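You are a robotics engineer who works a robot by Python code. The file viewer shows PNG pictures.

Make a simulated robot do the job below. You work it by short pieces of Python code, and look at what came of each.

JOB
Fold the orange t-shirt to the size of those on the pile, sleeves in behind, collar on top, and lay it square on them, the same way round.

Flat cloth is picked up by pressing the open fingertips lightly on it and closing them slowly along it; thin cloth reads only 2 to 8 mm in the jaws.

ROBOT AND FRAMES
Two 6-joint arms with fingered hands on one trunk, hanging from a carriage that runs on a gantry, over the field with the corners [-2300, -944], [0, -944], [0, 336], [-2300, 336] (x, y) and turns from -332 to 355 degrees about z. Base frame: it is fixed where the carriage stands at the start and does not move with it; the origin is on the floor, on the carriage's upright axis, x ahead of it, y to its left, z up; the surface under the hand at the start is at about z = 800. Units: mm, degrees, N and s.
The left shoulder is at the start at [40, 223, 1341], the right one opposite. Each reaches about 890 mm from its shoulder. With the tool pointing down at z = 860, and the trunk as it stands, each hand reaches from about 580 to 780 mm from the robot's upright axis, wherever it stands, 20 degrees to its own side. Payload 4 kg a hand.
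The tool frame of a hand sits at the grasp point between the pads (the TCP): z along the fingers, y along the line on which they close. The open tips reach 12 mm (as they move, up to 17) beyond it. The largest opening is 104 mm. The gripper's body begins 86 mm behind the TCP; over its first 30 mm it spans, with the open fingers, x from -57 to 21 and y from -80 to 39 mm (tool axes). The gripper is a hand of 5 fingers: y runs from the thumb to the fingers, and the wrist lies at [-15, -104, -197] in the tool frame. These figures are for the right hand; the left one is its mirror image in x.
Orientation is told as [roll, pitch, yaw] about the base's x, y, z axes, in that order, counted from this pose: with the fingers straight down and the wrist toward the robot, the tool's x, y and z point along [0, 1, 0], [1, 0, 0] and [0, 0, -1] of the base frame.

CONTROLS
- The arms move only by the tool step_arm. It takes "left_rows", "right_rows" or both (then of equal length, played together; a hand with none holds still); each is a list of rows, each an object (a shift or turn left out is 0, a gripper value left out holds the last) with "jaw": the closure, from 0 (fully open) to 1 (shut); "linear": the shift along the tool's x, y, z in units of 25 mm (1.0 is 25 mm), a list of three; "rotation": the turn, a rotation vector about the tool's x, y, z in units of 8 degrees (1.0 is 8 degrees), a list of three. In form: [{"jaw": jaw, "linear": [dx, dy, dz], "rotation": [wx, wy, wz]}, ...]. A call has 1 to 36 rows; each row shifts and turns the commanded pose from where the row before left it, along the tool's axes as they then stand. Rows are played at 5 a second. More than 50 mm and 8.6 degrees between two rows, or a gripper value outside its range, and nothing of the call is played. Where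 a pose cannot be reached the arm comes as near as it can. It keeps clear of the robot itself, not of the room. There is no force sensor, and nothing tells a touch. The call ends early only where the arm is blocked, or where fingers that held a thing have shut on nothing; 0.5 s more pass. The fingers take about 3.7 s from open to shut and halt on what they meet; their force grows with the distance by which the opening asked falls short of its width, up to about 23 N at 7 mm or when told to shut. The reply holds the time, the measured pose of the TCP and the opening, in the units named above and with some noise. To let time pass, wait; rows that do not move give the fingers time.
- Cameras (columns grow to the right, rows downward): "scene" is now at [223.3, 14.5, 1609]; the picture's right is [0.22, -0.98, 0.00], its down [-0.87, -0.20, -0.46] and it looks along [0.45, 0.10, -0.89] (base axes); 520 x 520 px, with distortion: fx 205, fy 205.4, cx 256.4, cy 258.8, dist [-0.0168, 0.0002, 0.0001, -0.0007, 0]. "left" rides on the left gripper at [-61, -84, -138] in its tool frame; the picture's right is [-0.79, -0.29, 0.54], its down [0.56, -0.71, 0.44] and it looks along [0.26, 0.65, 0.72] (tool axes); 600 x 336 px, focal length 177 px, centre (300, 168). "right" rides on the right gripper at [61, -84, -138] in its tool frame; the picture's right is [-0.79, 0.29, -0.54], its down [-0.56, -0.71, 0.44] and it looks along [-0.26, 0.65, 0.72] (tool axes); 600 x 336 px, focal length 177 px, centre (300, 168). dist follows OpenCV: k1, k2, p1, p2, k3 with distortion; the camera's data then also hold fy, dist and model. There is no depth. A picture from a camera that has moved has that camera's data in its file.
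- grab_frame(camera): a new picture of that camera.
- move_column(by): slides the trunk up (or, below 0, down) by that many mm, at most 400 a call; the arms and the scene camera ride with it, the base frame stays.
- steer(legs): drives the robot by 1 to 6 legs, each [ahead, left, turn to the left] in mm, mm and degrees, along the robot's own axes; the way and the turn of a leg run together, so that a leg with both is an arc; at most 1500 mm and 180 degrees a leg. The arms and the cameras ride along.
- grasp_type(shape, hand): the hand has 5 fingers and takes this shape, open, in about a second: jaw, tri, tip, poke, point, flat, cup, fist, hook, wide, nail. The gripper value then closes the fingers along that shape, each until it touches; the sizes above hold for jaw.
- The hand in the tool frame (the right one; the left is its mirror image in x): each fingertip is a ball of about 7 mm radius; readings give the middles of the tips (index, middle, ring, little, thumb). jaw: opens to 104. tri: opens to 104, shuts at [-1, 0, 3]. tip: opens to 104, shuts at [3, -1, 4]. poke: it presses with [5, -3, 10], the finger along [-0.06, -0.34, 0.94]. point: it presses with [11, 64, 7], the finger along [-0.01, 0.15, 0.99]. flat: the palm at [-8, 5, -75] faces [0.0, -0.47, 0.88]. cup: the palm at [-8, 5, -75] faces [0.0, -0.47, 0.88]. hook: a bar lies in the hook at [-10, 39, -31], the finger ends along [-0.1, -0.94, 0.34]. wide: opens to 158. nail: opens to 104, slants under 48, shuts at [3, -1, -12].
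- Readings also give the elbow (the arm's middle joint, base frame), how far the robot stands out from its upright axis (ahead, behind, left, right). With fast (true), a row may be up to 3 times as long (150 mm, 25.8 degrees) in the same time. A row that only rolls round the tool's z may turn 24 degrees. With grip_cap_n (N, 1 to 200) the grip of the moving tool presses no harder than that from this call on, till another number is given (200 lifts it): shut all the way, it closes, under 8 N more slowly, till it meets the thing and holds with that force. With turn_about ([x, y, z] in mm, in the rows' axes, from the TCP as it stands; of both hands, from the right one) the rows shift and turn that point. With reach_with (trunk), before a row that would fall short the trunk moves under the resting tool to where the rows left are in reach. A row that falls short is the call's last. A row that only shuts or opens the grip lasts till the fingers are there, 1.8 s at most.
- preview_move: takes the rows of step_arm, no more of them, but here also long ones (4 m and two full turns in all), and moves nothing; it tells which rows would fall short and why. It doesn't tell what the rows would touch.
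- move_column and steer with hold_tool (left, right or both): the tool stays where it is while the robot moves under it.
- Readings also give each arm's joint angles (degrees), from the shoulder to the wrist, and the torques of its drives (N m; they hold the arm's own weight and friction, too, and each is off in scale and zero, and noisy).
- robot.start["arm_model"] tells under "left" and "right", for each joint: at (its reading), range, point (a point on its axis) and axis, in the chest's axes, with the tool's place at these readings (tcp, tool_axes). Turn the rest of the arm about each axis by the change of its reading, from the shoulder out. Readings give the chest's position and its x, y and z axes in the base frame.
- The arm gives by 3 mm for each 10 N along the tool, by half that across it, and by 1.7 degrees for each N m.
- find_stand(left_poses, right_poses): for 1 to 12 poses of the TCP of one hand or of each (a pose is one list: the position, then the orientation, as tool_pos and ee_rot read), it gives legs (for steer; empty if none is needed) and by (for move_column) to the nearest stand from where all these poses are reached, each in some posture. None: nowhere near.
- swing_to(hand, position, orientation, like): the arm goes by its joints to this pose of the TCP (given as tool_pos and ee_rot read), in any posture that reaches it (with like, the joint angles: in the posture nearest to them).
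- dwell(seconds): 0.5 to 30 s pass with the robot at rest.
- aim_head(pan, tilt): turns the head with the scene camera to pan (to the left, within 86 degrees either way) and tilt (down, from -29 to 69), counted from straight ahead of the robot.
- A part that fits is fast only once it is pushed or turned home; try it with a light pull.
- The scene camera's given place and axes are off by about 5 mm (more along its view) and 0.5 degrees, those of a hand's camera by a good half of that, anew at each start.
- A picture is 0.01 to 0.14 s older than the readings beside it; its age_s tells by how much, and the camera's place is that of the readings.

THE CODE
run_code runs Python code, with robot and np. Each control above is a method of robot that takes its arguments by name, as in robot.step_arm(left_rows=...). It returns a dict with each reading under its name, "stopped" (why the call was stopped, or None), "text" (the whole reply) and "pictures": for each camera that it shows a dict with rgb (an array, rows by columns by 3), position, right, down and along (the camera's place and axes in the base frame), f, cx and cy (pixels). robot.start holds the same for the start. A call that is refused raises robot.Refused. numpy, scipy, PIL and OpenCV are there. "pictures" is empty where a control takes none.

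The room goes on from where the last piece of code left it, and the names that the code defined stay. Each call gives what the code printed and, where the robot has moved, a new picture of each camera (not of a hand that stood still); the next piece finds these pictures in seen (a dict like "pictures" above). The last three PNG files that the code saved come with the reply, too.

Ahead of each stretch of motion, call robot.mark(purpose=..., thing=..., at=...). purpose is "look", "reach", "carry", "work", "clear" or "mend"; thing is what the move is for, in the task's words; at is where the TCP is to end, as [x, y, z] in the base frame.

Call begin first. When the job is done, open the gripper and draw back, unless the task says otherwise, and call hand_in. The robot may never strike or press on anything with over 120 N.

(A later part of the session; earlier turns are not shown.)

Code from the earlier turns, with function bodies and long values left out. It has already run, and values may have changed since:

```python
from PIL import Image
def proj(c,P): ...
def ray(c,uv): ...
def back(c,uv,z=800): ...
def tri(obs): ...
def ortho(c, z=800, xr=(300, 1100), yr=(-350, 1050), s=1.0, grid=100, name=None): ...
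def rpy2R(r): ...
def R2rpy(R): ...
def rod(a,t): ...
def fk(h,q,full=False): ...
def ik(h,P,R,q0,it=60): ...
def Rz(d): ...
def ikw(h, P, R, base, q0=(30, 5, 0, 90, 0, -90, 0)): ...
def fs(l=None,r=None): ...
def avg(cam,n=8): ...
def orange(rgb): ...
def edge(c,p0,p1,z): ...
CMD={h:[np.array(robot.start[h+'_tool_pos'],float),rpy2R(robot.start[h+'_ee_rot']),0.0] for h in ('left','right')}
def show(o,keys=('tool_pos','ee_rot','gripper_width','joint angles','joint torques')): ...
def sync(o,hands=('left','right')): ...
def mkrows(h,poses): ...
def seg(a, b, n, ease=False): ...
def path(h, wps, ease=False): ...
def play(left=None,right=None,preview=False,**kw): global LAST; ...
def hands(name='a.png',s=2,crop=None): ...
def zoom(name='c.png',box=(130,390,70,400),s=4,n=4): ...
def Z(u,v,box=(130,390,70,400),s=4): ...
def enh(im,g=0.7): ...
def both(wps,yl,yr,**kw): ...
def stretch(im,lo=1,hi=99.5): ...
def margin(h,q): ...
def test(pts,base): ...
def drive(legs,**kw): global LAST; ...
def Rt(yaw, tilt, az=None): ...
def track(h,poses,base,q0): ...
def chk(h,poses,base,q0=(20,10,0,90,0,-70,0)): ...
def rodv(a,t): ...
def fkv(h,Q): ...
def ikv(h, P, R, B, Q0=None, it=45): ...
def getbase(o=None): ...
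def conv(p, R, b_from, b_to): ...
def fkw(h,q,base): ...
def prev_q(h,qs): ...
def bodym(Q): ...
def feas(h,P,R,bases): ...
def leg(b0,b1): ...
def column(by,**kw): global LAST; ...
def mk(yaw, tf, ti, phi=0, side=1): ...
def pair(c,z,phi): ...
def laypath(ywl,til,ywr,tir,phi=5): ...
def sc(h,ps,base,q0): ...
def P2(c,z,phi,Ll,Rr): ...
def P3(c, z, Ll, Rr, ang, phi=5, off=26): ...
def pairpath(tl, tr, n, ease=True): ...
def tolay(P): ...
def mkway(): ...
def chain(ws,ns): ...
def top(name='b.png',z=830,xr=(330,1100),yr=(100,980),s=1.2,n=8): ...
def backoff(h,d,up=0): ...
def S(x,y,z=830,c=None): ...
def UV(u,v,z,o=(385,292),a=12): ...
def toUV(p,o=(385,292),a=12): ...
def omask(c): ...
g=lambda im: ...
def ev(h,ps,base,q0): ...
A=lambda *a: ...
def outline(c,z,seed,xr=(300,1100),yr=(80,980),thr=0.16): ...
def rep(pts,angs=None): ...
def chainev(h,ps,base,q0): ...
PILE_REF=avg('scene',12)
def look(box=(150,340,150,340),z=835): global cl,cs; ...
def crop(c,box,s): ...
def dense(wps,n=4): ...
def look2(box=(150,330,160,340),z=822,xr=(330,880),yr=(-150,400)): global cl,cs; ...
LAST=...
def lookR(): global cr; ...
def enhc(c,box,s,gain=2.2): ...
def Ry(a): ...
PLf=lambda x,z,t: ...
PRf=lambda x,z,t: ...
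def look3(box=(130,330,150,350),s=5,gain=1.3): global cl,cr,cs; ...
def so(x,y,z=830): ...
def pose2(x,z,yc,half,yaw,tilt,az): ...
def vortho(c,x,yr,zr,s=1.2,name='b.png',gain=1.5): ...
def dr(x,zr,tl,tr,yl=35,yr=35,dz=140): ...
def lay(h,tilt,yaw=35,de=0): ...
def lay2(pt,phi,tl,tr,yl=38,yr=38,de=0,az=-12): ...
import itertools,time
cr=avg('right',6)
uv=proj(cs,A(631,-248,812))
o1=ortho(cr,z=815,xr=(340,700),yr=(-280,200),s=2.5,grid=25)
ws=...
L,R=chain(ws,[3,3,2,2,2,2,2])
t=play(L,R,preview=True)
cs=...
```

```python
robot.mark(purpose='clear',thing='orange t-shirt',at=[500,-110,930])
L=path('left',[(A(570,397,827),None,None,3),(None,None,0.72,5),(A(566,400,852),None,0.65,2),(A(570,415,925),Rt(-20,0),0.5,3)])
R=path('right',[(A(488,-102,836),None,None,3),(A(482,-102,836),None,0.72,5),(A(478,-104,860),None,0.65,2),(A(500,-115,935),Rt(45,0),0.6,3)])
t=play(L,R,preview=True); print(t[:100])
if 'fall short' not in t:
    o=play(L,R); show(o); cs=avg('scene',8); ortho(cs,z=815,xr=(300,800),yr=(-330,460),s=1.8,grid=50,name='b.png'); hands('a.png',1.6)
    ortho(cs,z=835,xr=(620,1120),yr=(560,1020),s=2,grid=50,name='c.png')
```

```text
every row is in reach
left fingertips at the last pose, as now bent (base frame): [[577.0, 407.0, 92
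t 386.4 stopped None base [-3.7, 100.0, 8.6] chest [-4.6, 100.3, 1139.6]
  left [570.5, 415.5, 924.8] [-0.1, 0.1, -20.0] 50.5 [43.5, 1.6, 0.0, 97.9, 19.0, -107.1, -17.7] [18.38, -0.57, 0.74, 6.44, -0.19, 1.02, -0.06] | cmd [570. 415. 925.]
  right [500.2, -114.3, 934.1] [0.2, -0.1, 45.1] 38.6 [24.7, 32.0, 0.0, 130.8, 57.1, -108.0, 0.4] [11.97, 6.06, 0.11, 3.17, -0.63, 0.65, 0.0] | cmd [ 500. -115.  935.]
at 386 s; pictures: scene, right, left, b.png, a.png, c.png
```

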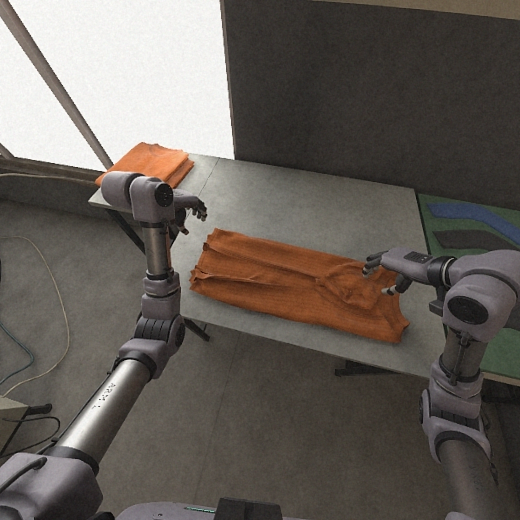

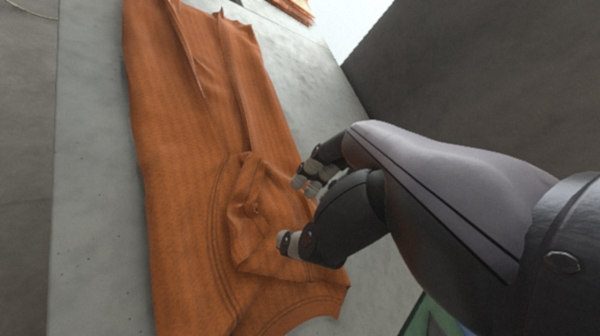

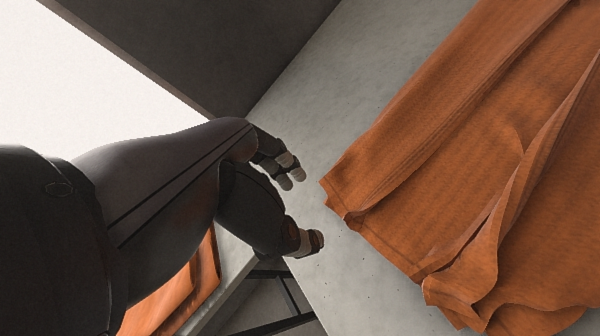

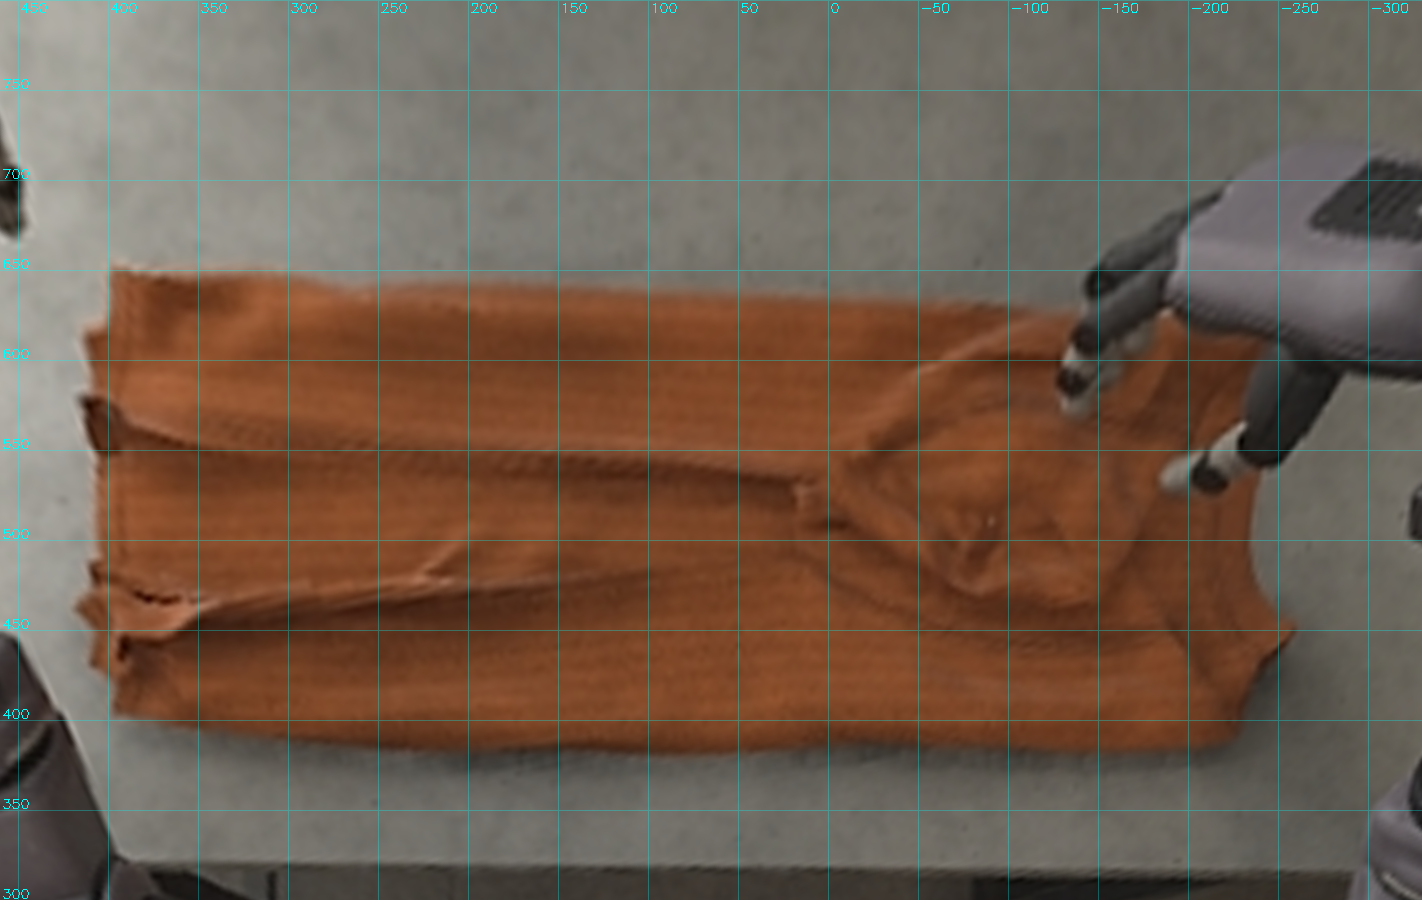

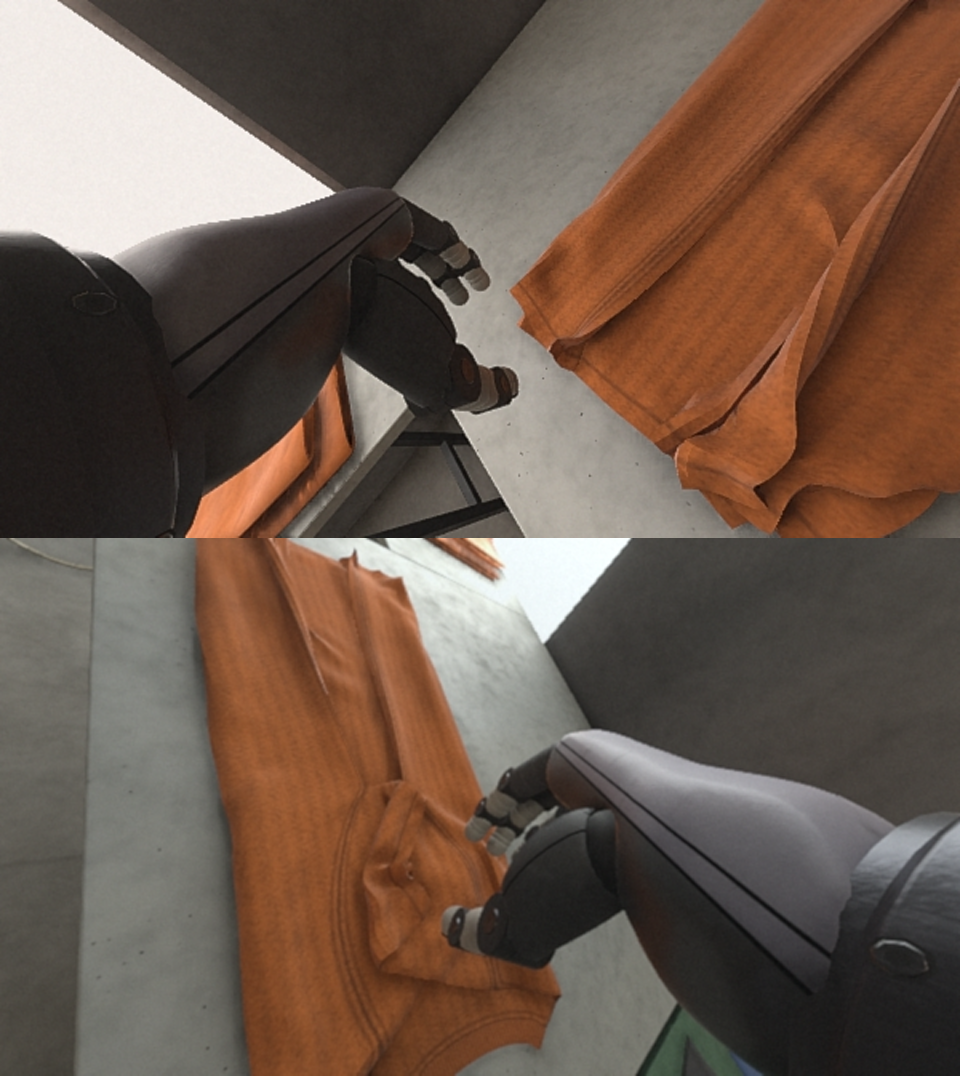

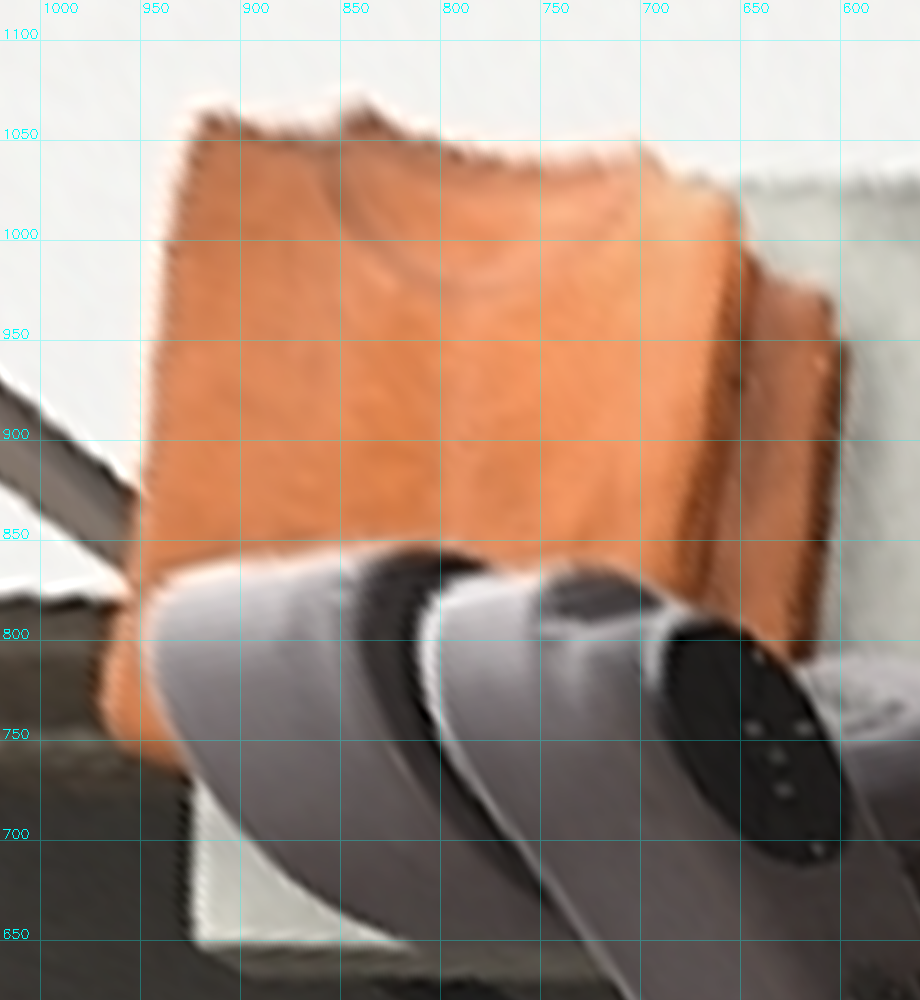

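```python
cr=avg('right',6); cl=avg('left',6); print(cr['position'])
o1=ortho(cr,z=812,xr=(340,700),yr=(-300,150),s=2.8,grid=25)
Image.fromarray(np.clip(o1*1.3,0,255).astype(np.uint8)).save('a.png')
Image.fromarray(enhc(cs,(235,350,300,420),10,1.3)).save('c.png')
print('far shoulder',back(cr,(560/1.6,(995-538)/1.6),815),'far peak',back(cr,(541/1.6,(1047-538)/1.6),806))
```

```text
[ 397.5 -131.5 1071.1]
far shoulder [ 632.5 -254.8  815. ] far peak [ 592.5 -281.9  806. ]
at 386 s; pictures: a.png, c.png
```

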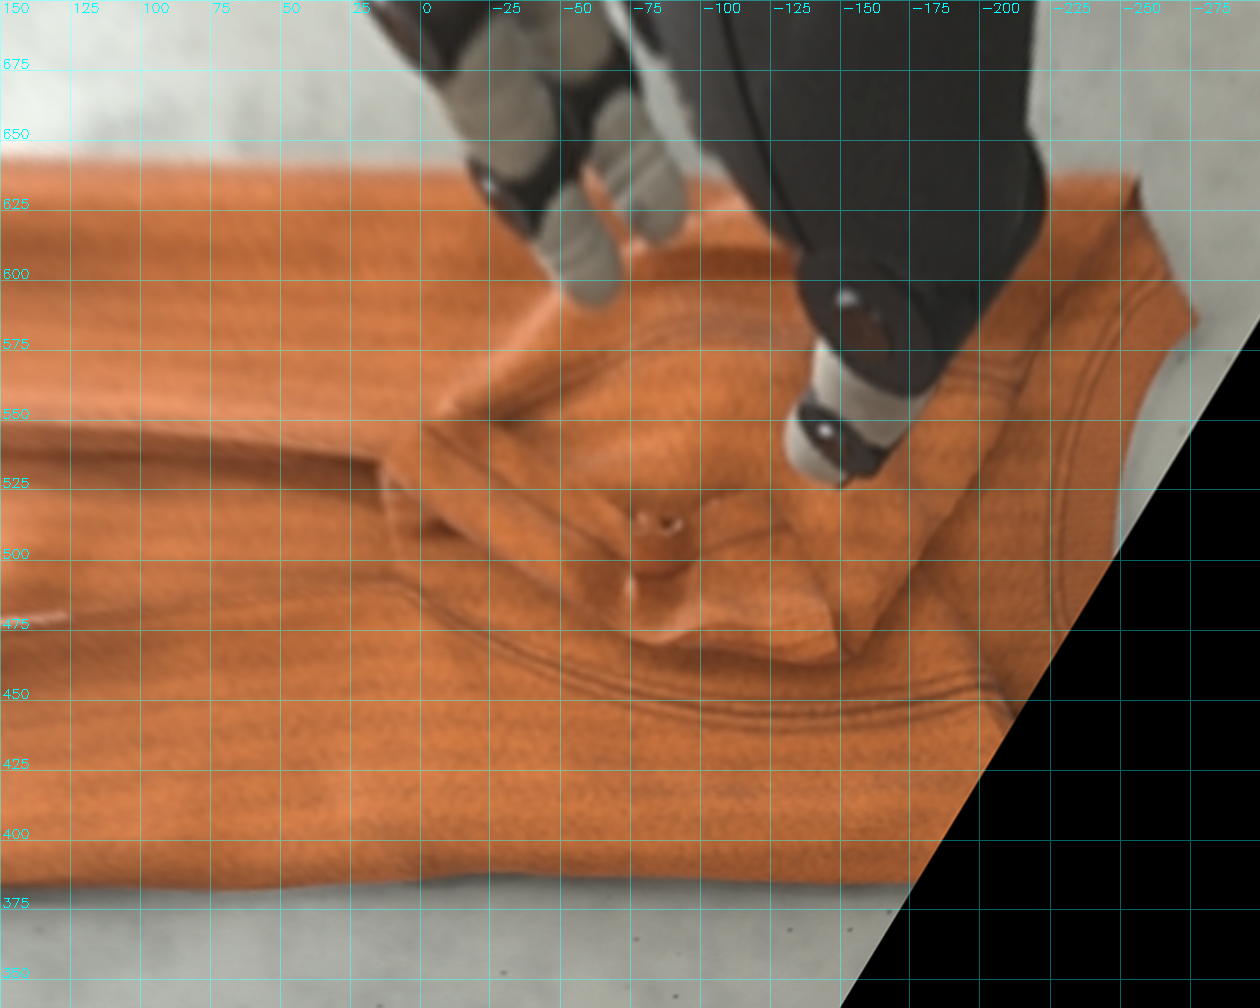

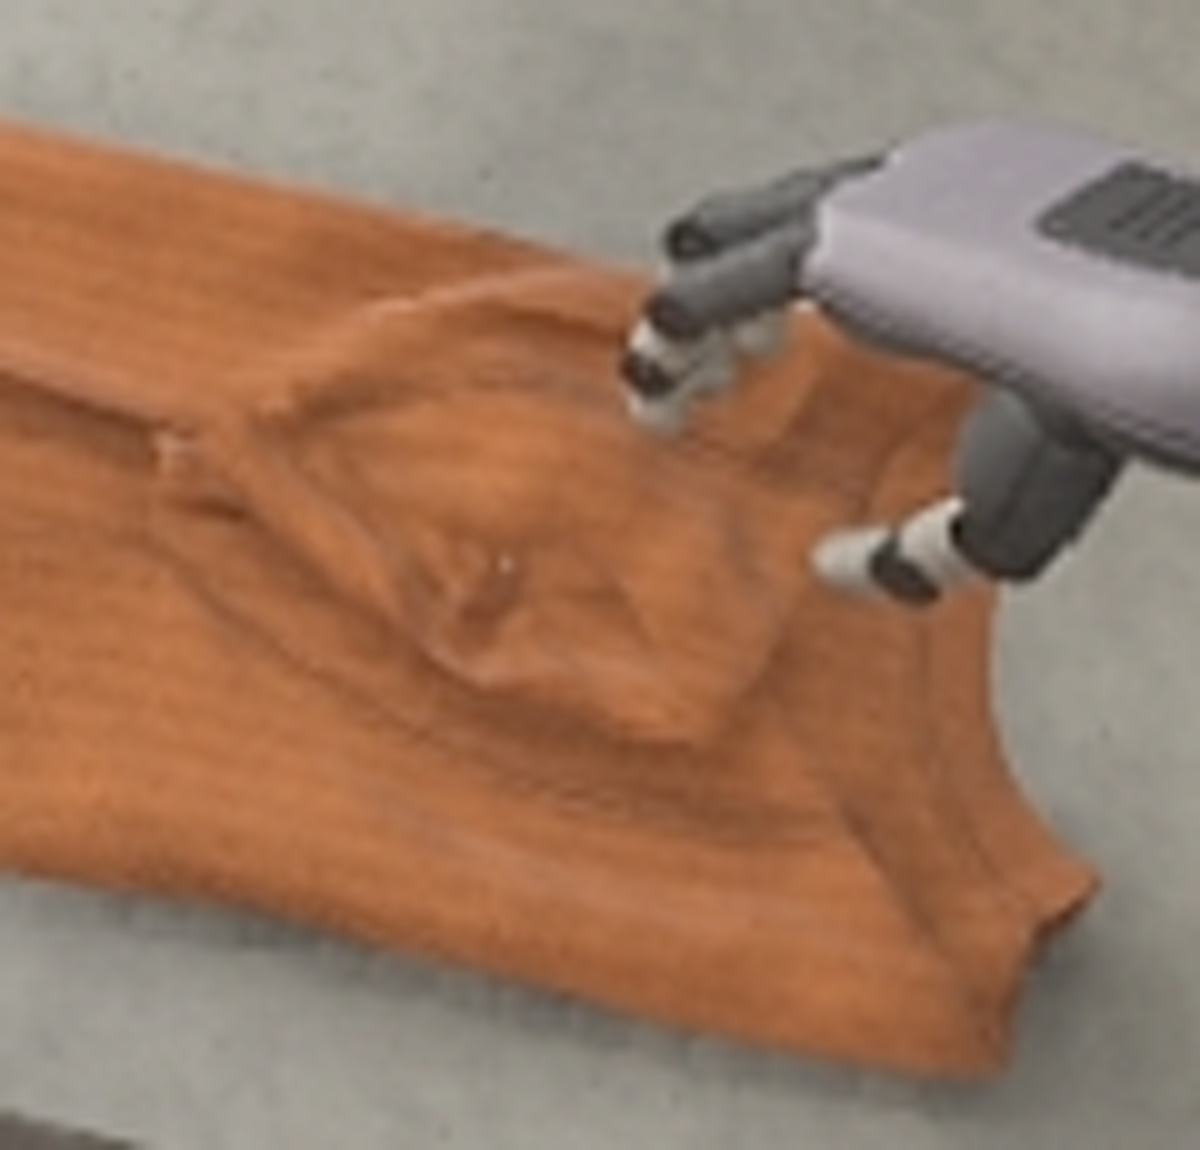

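```python
qL=LAST['left_joint angles'];qR=LAST['right_joint angles']
for hd in (-12,-18,-24):
  for ch in (1140,1080):
    base=(-3,333,hd,ch)
    P=[(A(830,745,900),Rt(10,0)),(A(830,745,843),Rt(10,0)),(A(850,770,843),Rt(10,0)),(A(790,700,843),Rt(16,0)),(A(720,600,843),Rt(16,0)),(A(640,495,843),Rt(16,0))]
    m,Q,pts=ev('left',P,base,qL); print(base,m.round(0),pts[:,2,2].round(0))
print(type(PILE_REF), PILE_REF['position'])
Image.fromarray(ortho(PILE_REF,z=835,xr=(620,1120),yr=(560,1020),s=2,grid=50)).save('c.png')
```

```text
(-3, 333, -12, 1140) [-19. -26. -54.  44.  30.  11.] [1144. 1114. 1117.  984.  902.  862.]
(-3, 333, -12, 1080) [-18. -19. -48.  39.  22.  13.] [1115. 1085. 1087.  945.  866.  827.]
(-3, 333, -18, 1140) [ 23.  -5. -38.  42.  27.  17.] [1078. 1052. 1095.  960.  892.  848.]
(-3, 333, -18, 1080) [ 24.  23. -31.  35.  19.   9.] [1047. 1019. 1063.  922.  854.  812.]
(-3, 333, -24, 1140) [ 41.  36. -24.  40.  26.  14.] [1032. 1015. 1058.  951.  896.  842.]
(-3, 333, -24, 1080) [ 39.  41. -15.  33.  18.   5.] [1002.  973. 1032.  912.  857.  805.]
<class 'dict'> [ 207.3  294.7 1518.1]
at 386 s; pictures: c.png
```

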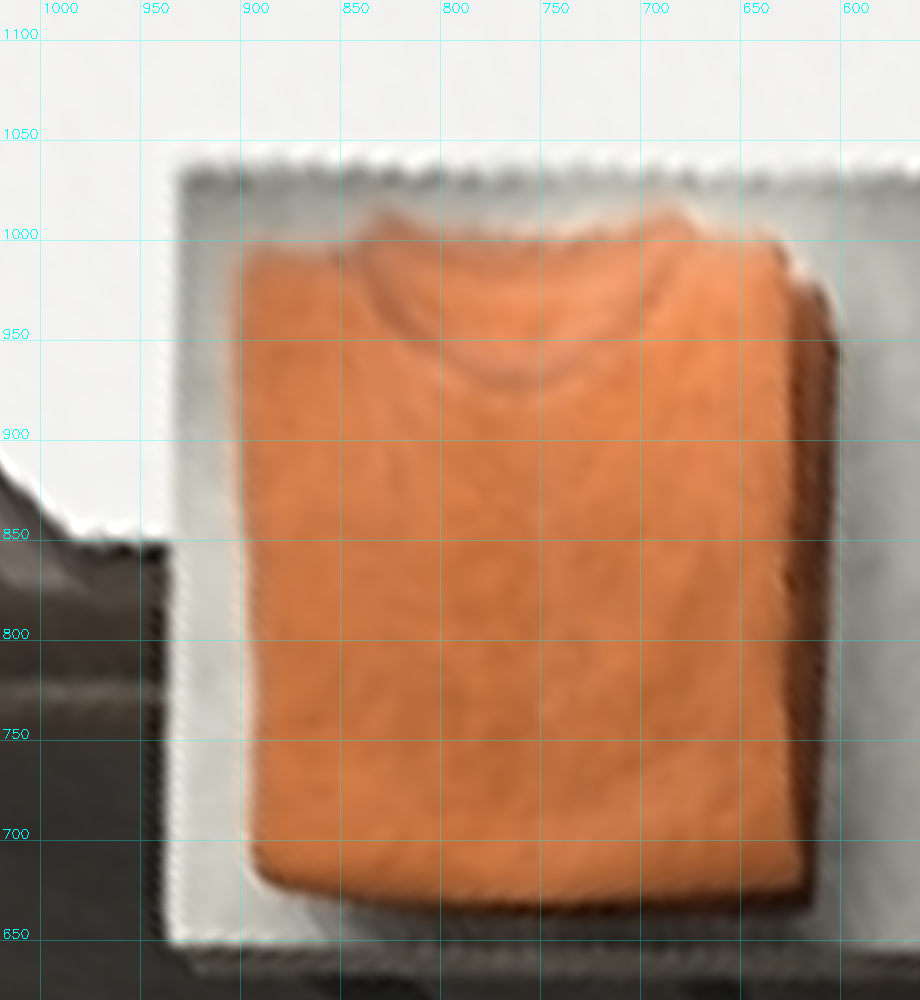

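```python
robot.mark(purpose='mend',thing='top shirt of the pile',at=[820,738,843])
b=getbase(); o=drive([leg(b,(-8,332,-23))]); show(o)
o=robot.aim_head(pan=38,tilt=48); LAST=o
cs0=avg('scene',8); ortho(cs0,z=835,xr=(620,1120),yr=(560,1020),s=2,grid=50,name='c.png')
RL=Rt(10,0)
L=path('left',[(A(820,738,885),RL,0.0,11)])
t=play(L+seg(L[-1],(A(820,738,840),RL,0.0),2),None,preview=True); print(t[:400])
if 'fall short' not in t:
    o=play(L,None); show(o); cl=avg('left',4); cs=avg('scene',8)
    Image.fromarray(enhc(cl,(0,336,0,600),2,1.0)).save('a.png')
```

```text
t 388.2 stopped None base [-6.9, 332.6, -23.9] chest [-5.7, 332.3, 1139.6]
  left [649.2, 292.9, 924.8] [0.0, 0.2, -52.2] 50.8 [43.6, 1.6, 0.0, 97.8, 19.0, -107.1, -17.8] [18.31, -0.6, 0.59, 6.54, -0.11, 1.09, -0.02] | cmd [649.2 292.9 924.8]
  right [307.2, -118.5, 933.5] [0.2, -0.2, 12.8] 38.6 [24.7, 32.1, 0.0, 130.8, 57.2, -107.7, 0.4] [12.42, 6.58, 0.32, 3.26, -0.7, 0.61, -0.02] | cmd [ 307.2 -118.5  933.5]
every row is in reach
left fingertips at the last pose, as now bent (base frame): [[854.0, 734.0, 835.0], [851.0, 752.0, 835.0], [848.0, 770.0, 838.0], [844.0, 791.0, 851.0], [786.0, 730.0, 836.0]]
t 392.3 stopped None base [-6.6, 333.1, -24.0] chest [-5.5, 331.2, 1139.6]
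  left [820.2, 736.7, 884.5] [-0.3, 0.1, 9.8] 103.6 [53.3, 42.1, 0.0, 48.1, 21.4, -70.8, 6.0] [17.27, 9.06, 0.68, 7.63, -0.82, 1.07, -0.03] | cmd [820. 738. 885.]
  right [307.3, -120.0, 934.2] [0.1, -0.1, 12.8] 38.6 [24.7, 32.0, 0.0, 130.8, 57.1, -107.9, 0.4] [12.06, 6.22, 0.18, 3.04, -0.56, 0.6, 0.04] | cmd [ 307.2 -118.5  933.5]
at 392 s; pictures: scene, right, left, c.png, a.png
```

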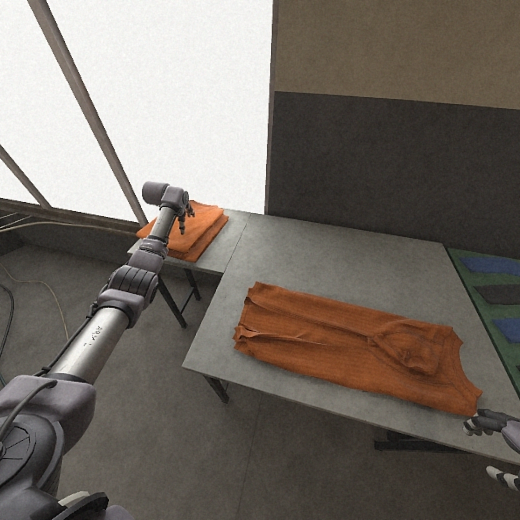

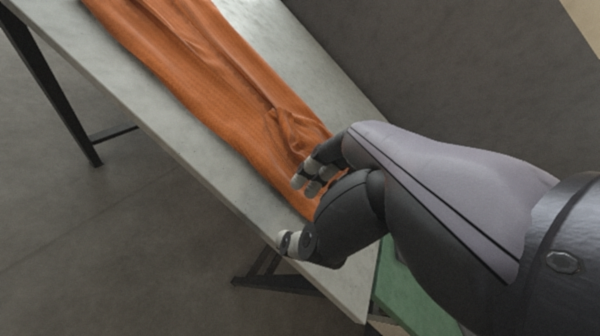

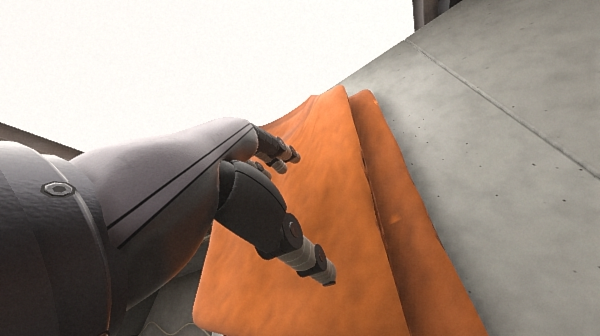

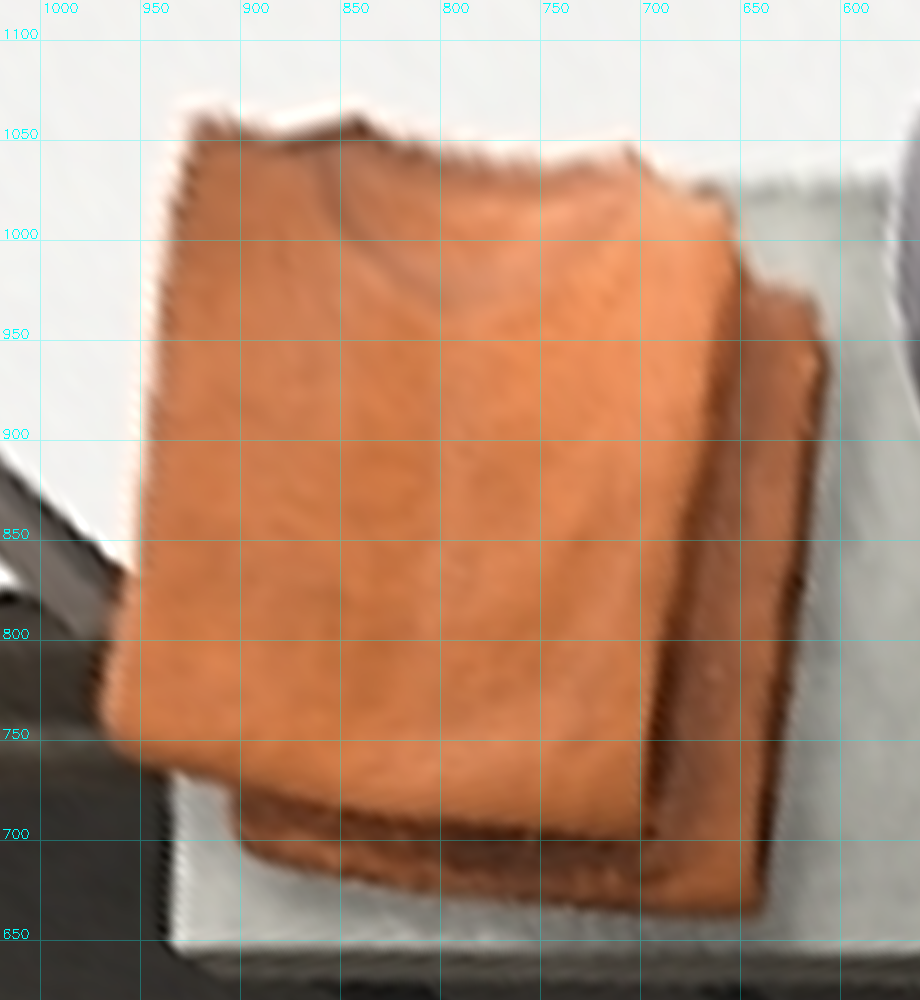

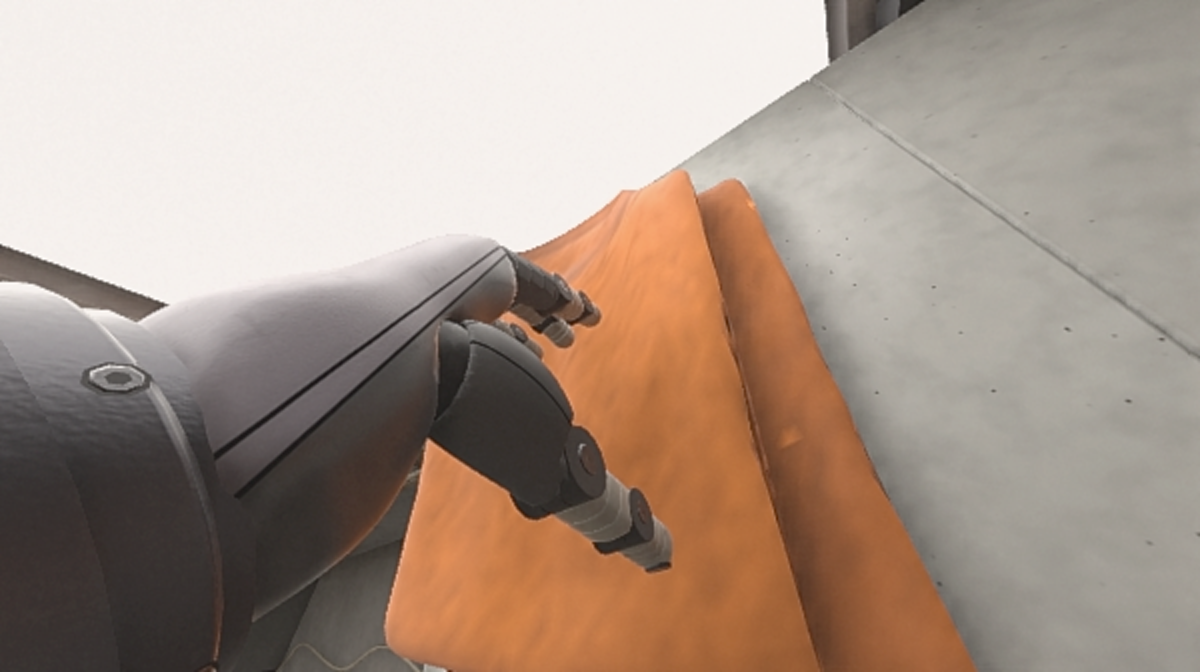

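```python
L=path('left',[(A(820,738,858),RL,0.0,2),(A(820,738,845),RL,0.0,2)])
o=play(L,None); show(o); print(o['left_fingertips'])
for z in (842.5,840,837.5,835):
    if o['left_tool_pos'][2]-CMD['left'][0][2]>1.6: break
    o=play(path('left',[(A(820,738,z),RL,0.0,1)]),None); print(z,o['left_tool_pos'],o['left_ee_rot'],o['left_joint torques'],o['left_fingertips'])
cl=avg('left',4); Image.fromarray(enhc(cl,(0,336,0,600),2,1.0)).save('a.png')
```

```text
t 393.6 stopped None base [-6.6, 333.0, -24.0] chest [-5.4, 331.2, 1139.7]
  left [821.5, 736.1, 846.8] [0.0, -0.6, 9.7] 104.0 [50.2, 41.1, 0.0, 46.1, 21.6, -65.3, 6.2] [14.99, 8.88, 1.03, 6.26, -0.52, 0.58, -0.04] | cmd [820. 738. 845.]
  right [307.3, -120.1, 934.3] [0.2, -0.1, 12.8] 38.6 [24.7, 32.1, 0.0, 130.7, 57.1, -107.9, 0.4] [11.43, 6.6, 0.15, 3.19, -0.55, 0.72, 0.03] | cmd [ 307.2 -118.5  933.5]
[[-10.8, 57.4, 3.0], [9.6, 60.1, 4.5], [31.2, 58.9, 0.5], [54.3, 52.3, -17.0], [1.3, -60.2, 1.6]]
at 394 s; pictures: scene, left, a.png
```

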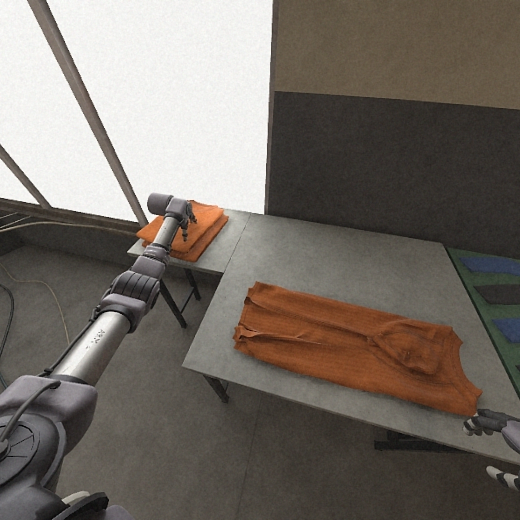

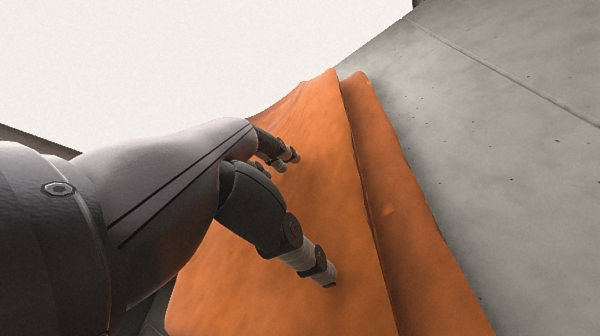

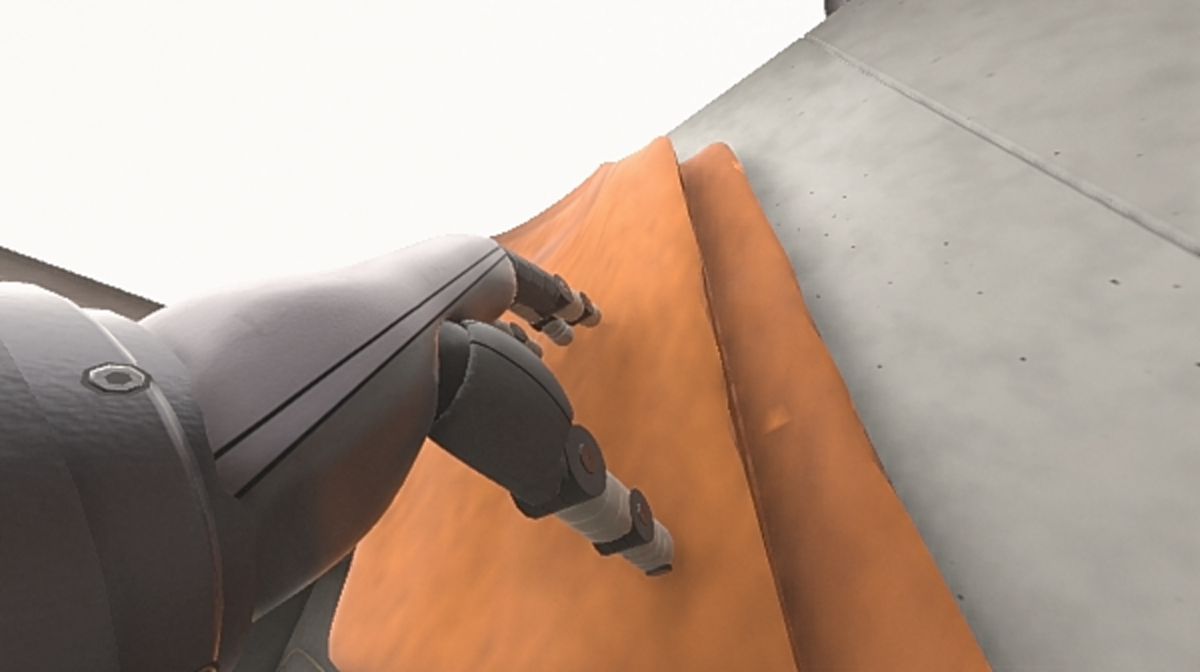

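```python
robot.mark(purpose='mend',thing='top shirt of the pile',at=[782,692,843])
L=path('left',[(A(820,738,843),RL,0.0,1),(A(783,693,843),Rt(13,0),0.0,7)])
t=play(L,None,preview=True); print(t[:60])
if 'fall short' not in t:
    o=play(L,None); show(o); print(o['left_fingertips'])
    cl=avg('left',4); Image.fromarray(enhc(cl,(0,336,0,600),2,1.0)).save('a.png')
    cs=avg('scene',8); ortho(cs,z=835,xr=(560,1120),yr=(520,1020),s=2,grid=50,name='c.png')
```

```text
every row is in reach
left fingertips at the last pose, as n
t 395.6 stopped None base [-6.6, 333.0, -24.0] chest [-4.8, 331.6, 1139.7]
  left [786.1, 693.1, 846.3] [0.1, -0.8, 12.9] 99.0 [35.7, 41.4, 0.0, 69.5, 20.5, -74.3, 22.0] [12.34, 8.53, 0.48, 4.99, 0.16, -0.25, -0.04] | cmd [783. 693. 843.]
  right [308.1, -119.7, 934.3] [0.2, -0.2, 12.8] 38.6 [24.7, 32.1, 0.0, 130.7, 57.1, -107.9, 0.4] [11.34, 6.48, 0.16, 3.3, -0.57, 0.72, 0.05] | cmd [ 307.2 -118.5  933.5]
[[-10.8, 57.4, 3.0], [9.6, 60.1, 4.5], [31.2, 58.9, 0.5], [54.3, 52.3, -17.0], [0.5, -59.2, 1.6]]
at 396 s; pictures: scene, left, a.png, c.png
```

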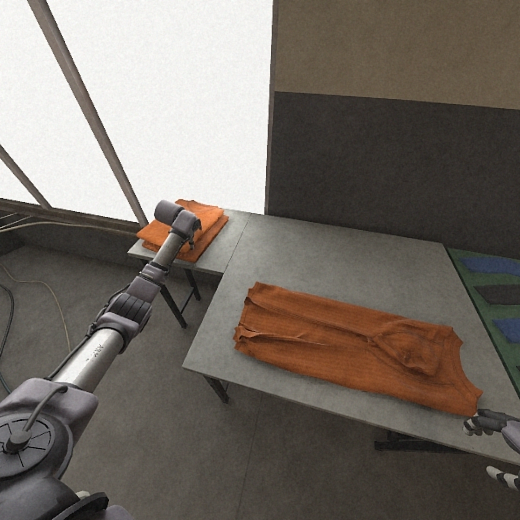

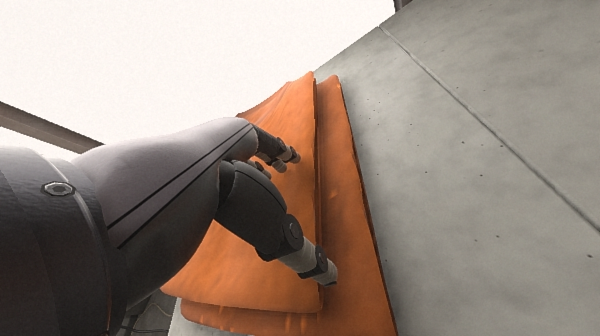

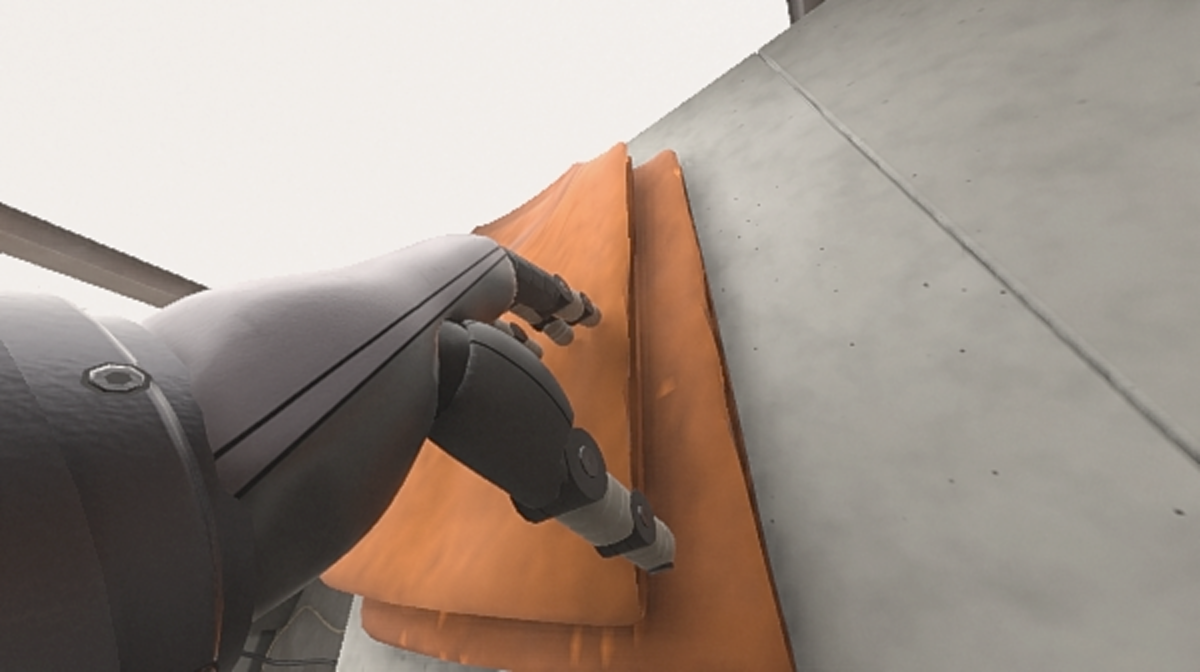

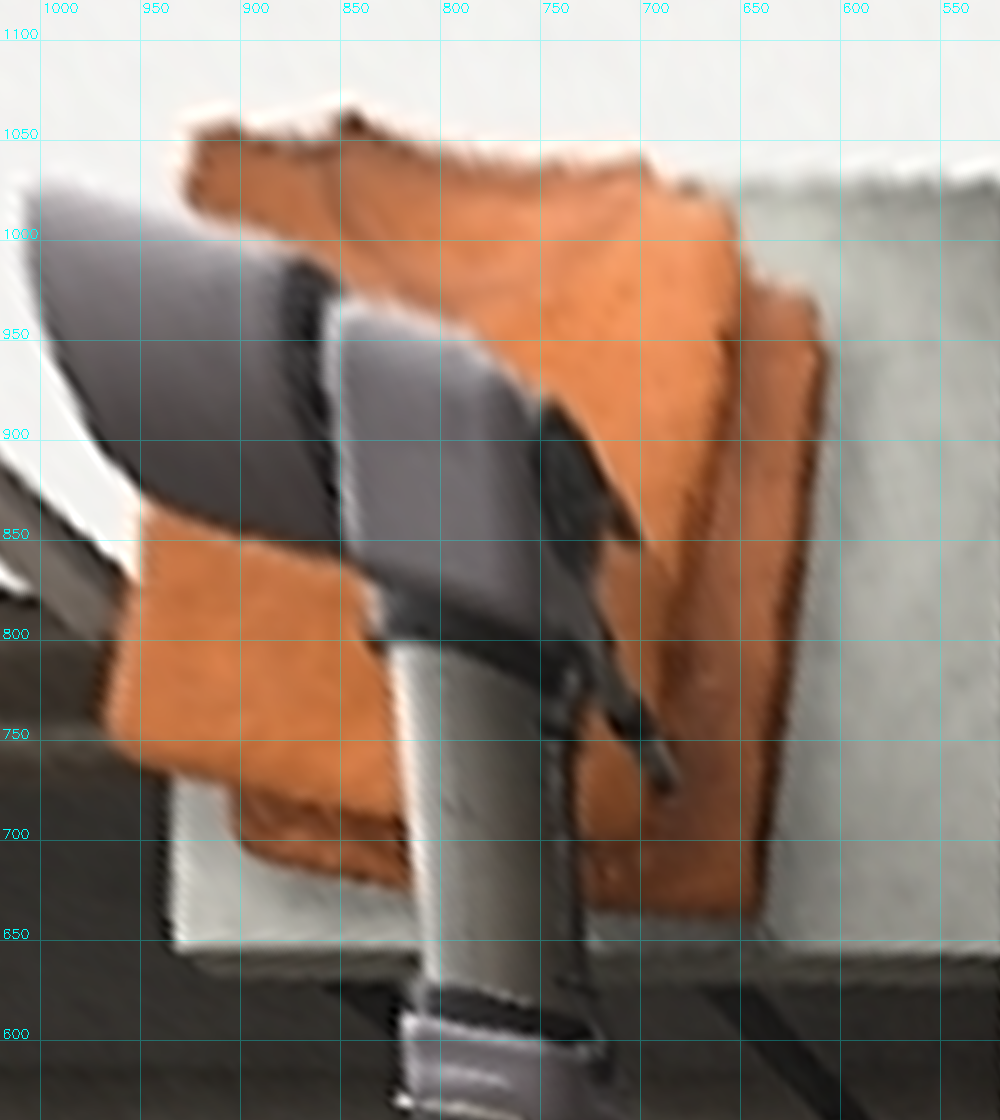

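```python
qL=[35,0,0,93,19,-95,-25]; qR=[25,20,0,110,45,-100,-10]
t0=time.time()
# (1) pinch of the folded shirt on the table, collar toward +y
for yl,yr in ((65,115),(55,125),(45,135),(35,145)):
    res=[]
    for yb,hd,ch in itertools.product((-300,-220,-140,-60),(25,32,39,46,53),(1100,1200)):
        base=(-3,yb,hd,ch)
        ml=ev('left',[(A(415,355,815),Rt(yl,0))],base,qL)[0][0]; mr=ev('right',[(A(601,355,815),Rt(yr,0))],base,qR)[0][0]
        res.append((round(min(ml,mr),1),base,round(ml),round(mr)))
    res.sort(key=lambda r:-r[0]); print(yl,yr,res[:3])
print(time.time()-t0)
```

```text
65 115 [(np.float64(-70.0), (-3, -60, 32, 1200), -61, -70), (np.float64(-77.8), (-3, -60, 25, 1100), -14, -78), (np.float64(-78.8), (-3, -140, 39, 1100), -37, -79)]
55 125 [(np.float64(-80.7), (-3, -60, 32, 1100), -81, -66), (np.float64(-82.1), (-3, -60, 32, 1200), -50, -82), (np.float64(-85.2), (-3, -140, 46, 1200), -74, -85)]
45 135 [(np.float64(-78.6), (-3, -60, 32, 1100), -63, -79), (np.float64(-85.7), (-3, -140, 46, 1100), -86, -83), (np.float64(-92.8), (-3, -60, 32, 1200), -33, -93)]
35 145 [(np.float64(-89.1), (-3, -60, 39, 1200), -89, -85), (np.float64(-89.6), (-3, -60, 32, 1100), -40, -90), (np.float64(-98.0), (-3, -140, 46, 1100), -62, -98)]
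8.032303810119629
at 396 s; pictures: none, as the robot has not moved
```

```python
t0=time.time()
def finalreach(cx,cy,rot,yaw,tilt,hds=(4,10,16,22),chs=(1080,1180)):
    best=None
    for hd,ch in itertools.product(hds,chs):
        base=(-3,333,hd,ch); ms=[]
        for h,s,q in (('left',1,qL),('right',-1,qR)):
            p=A(cx,cy,0)+Rz(rot)@A(112,s*95,855)
            ms.append(ev(h,[(p,Rt(rot-s*yaw,tilt,rot+5-s*5))],base,q)[0][0])
        r=(round(min(ms)),hd,ch,round(ms[0]),round(ms[1]))
        if best is None or r[0]>best[0]: best=r
    return best
for cx,cy,rot in ((700,580,0),(670,580,0),(700,580,15),(670,600,15),(720,500,0)):
    print((cx,cy,rot),[(yaw,tilt,finalreach(cx,cy,rot,yaw,tilt)) for yaw in (30,45) for tilt in (20,40)])
print(time.time()-t0)
```

```text
(700, 580, 0) [(30, 20, (-32, 10, 1080, -32, -7)), (30, 40, (2, 4, 1080, 32, 2)), (45, 20, (-50, 10, 1080, -50, -16)), (45, 40, (-12, 10, 1080, -12, 2))]
(670, 580, 0) [(30, 20, (-11, 10, 1080, -4, -11)), (30, 40, (2, 10, 1180, 27, 2)), (45, 20, (-26, 10, 1080, -26, 2)), (45, 40, (-8, 16, 1080, -8, 2))]
(700, 580, 15) [(30, 20, (-25, 16, 1080, -18, -25)), (30, 40, (9, 16, 1080, 16, 9)), (45, 20, (-36, 16, 1080, -33, -36)), (45, 40, (12, 16, 1080, 18, 12))]
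(670, 600, 15) [(30, 20, (-2, 16, 1080, 18, -2)), (30, 40, (10, 22, 1080, 12, 10)), (45, 20, (-16, 16, 1080, -11, -16)), (45, 40, (13, 22, 1080, 15, 13))]
(720, 500, 0) [(30, 20, (-22, 4, 1080, -14, -22)), (30, 40, (6, 10, 1080, 18, 6)), (45, 20, (-32, 4, 1080, -32, -31)), (45, 40, (4, 4, 1080, 26, 4))]
8.209395408630371
at 396 s; pictures: none, as the robot has not moved
```

```python
t0=time.time()
def Rc(head,s,yaw,tilt,lean):
    # hand for a clamp: s=+1 left, -1 right; forward tilt about the lateral axis, wrist leaned outward
    R=rpy2R([0,0,-s*yaw]); R=rod(A(1,0,0),np.radians(-s*lean))@R; R=rod(A(0,-1,0),np.radians(tilt))@R
    return Rz(head)@R
print(Rc(0,1,0,0,10)@A(15,-104,-197),Rc(0,-1,0,40,10)@A(-15,-104,-197))
def finalreach2(cx,cy,rot,yaw,tilt,lean,chs=(1020,1100,1180)):
    best=None; b0=np.degrees(np.arctan2(cy-333,cx))
    for hd,ch in itertools.product((b0-8,b0-4,b0),chs):
        base=(-3,333,hd,ch); ms=[];E=[]
        for h,s,q in (('left',1,qL),('right',-1,qR)):
            p=A(cx,cy,0)+Rz(rot)@A(135,s*97,862)
            m,Q,pts=ev(h,[(p,Rc(rot,s,yaw,tilt,lean))],base,q); ms.append(m[0]);E.append(round(pts[0,2,2]))
        r=(round(min(ms)),round(hd),ch,round(ms[0]),round(ms[1]),E)
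        if best is None or r[0]>best[0]: best=r
    return best
for cx,cy,rot in ((680,585,5),(680,600,15),(680,480,8),(640,450,8)):
    print((cx,cy,rot))
    for yaw,tilt,lean in ((10,15,12),(10,30,12),(10,45,12)): print('   ',yaw,tilt,lean,finalreach2(cx,cy,rot,yaw,tilt,lean))
print(time.time()-t0)
```

```text
[-104.    49.   191.4] [-202.7  -49.    79.8]
(680, 585, 5)
    10 15 12 (-32, 12, 1020, -32, -14, [1010, 988])
    10 30 12 (2, 12, 1020, 23, 2, [974, 920])
    10 45 12 (10, 12, 1100, 25, 10, [972, 935])
(680, 600, 15)
    10 15 12 (-29, 17, 1020, -29, -26, [1005, 1001])
    10 30 12 (8, 17, 1020, 18, 8, [953, 945])
    10 45 12 (11, 21, 1020, 14, 11, [918, 861])
(680, 480, 8)
    10 15 12 (9, 8, 1100, 17, 9, [1008, 1058])
    10 30 12 (11, 12, 1180, 14, 11, [1057, 998])
    10 45 12 (9, 12, 1180, 15, 9, [1001, 968])
(640, 450, 8)
    10 15 12 (11, 10, 1100, 11, 11, [946, 931])
    10 30 12 (8, 10, 1020, 9, 8, [845, 834])
    10 45 12 (5, 10, 1180, 7, 5, [935, 926])
8.790079593658447
at 396 s; pictures: none, as the robot has not moved
```

```python
robot.mark(purpose='mend',thing='top shirt of the pile',at=[830,930,860])
L=path('left',[(A(790,700,880),Rt(14,4),0.0,2),(A(810,790,915),Rt(25,25),0.0,4)])
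t=play(L,None,preview=True); print(t[:60])
o=play(L,None)
o=robot.grasp_type(shape='hook',hand='left'); LAST=o; show(o); print(o['left_fingertips'],o['left_shape'])
cl=avg('left',4); Image.fromarray(enhc(cl,(0,336,0,600),2,1.0)).save('a.png')
cs=avg('scene',8); Image.fromarray(enhc(cs,(150,280,110,260),7,1.2)).save('c.png')
```

```text
every row is in reach
left fingertips at the last pose, as n
t 399.6 stopped None base [-6.6, 333.0, -24.0] chest [-5.6, 331.0, 1139.6]
  left [809.6, 788.1, 914.6] [0.0, -24.8, 25.0] 39.9 [25.3, 50.8, 0.0, 73.5, 7.2, -54.9, 43.9] [13.3, 14.63, 0.8, 6.41, -1.08, 1.09, -0.07] | cmd [810. 790. 915.]
  right [307.1, -120.4, 934.3] [0.2, -0.1, 12.8] 38.6 [24.8, 32.1, 0.0, 130.7, 57.1, -107.9, 0.4] [11.66, 6.42, 0.21, 3.26, -0.53, 0.71, 0.04] | cmd [ 307.2 -118.5  933.5]
[[-8.5, 34.2, -16.5], [10.4, 39.3, -9.8], [28.1, 34.1, -14.6], [47.9, 23.1, -29.6], [-49.5, 49.2, -41.2]] hook
at 400 s; pictures: scene, left, a.png, c.png
```

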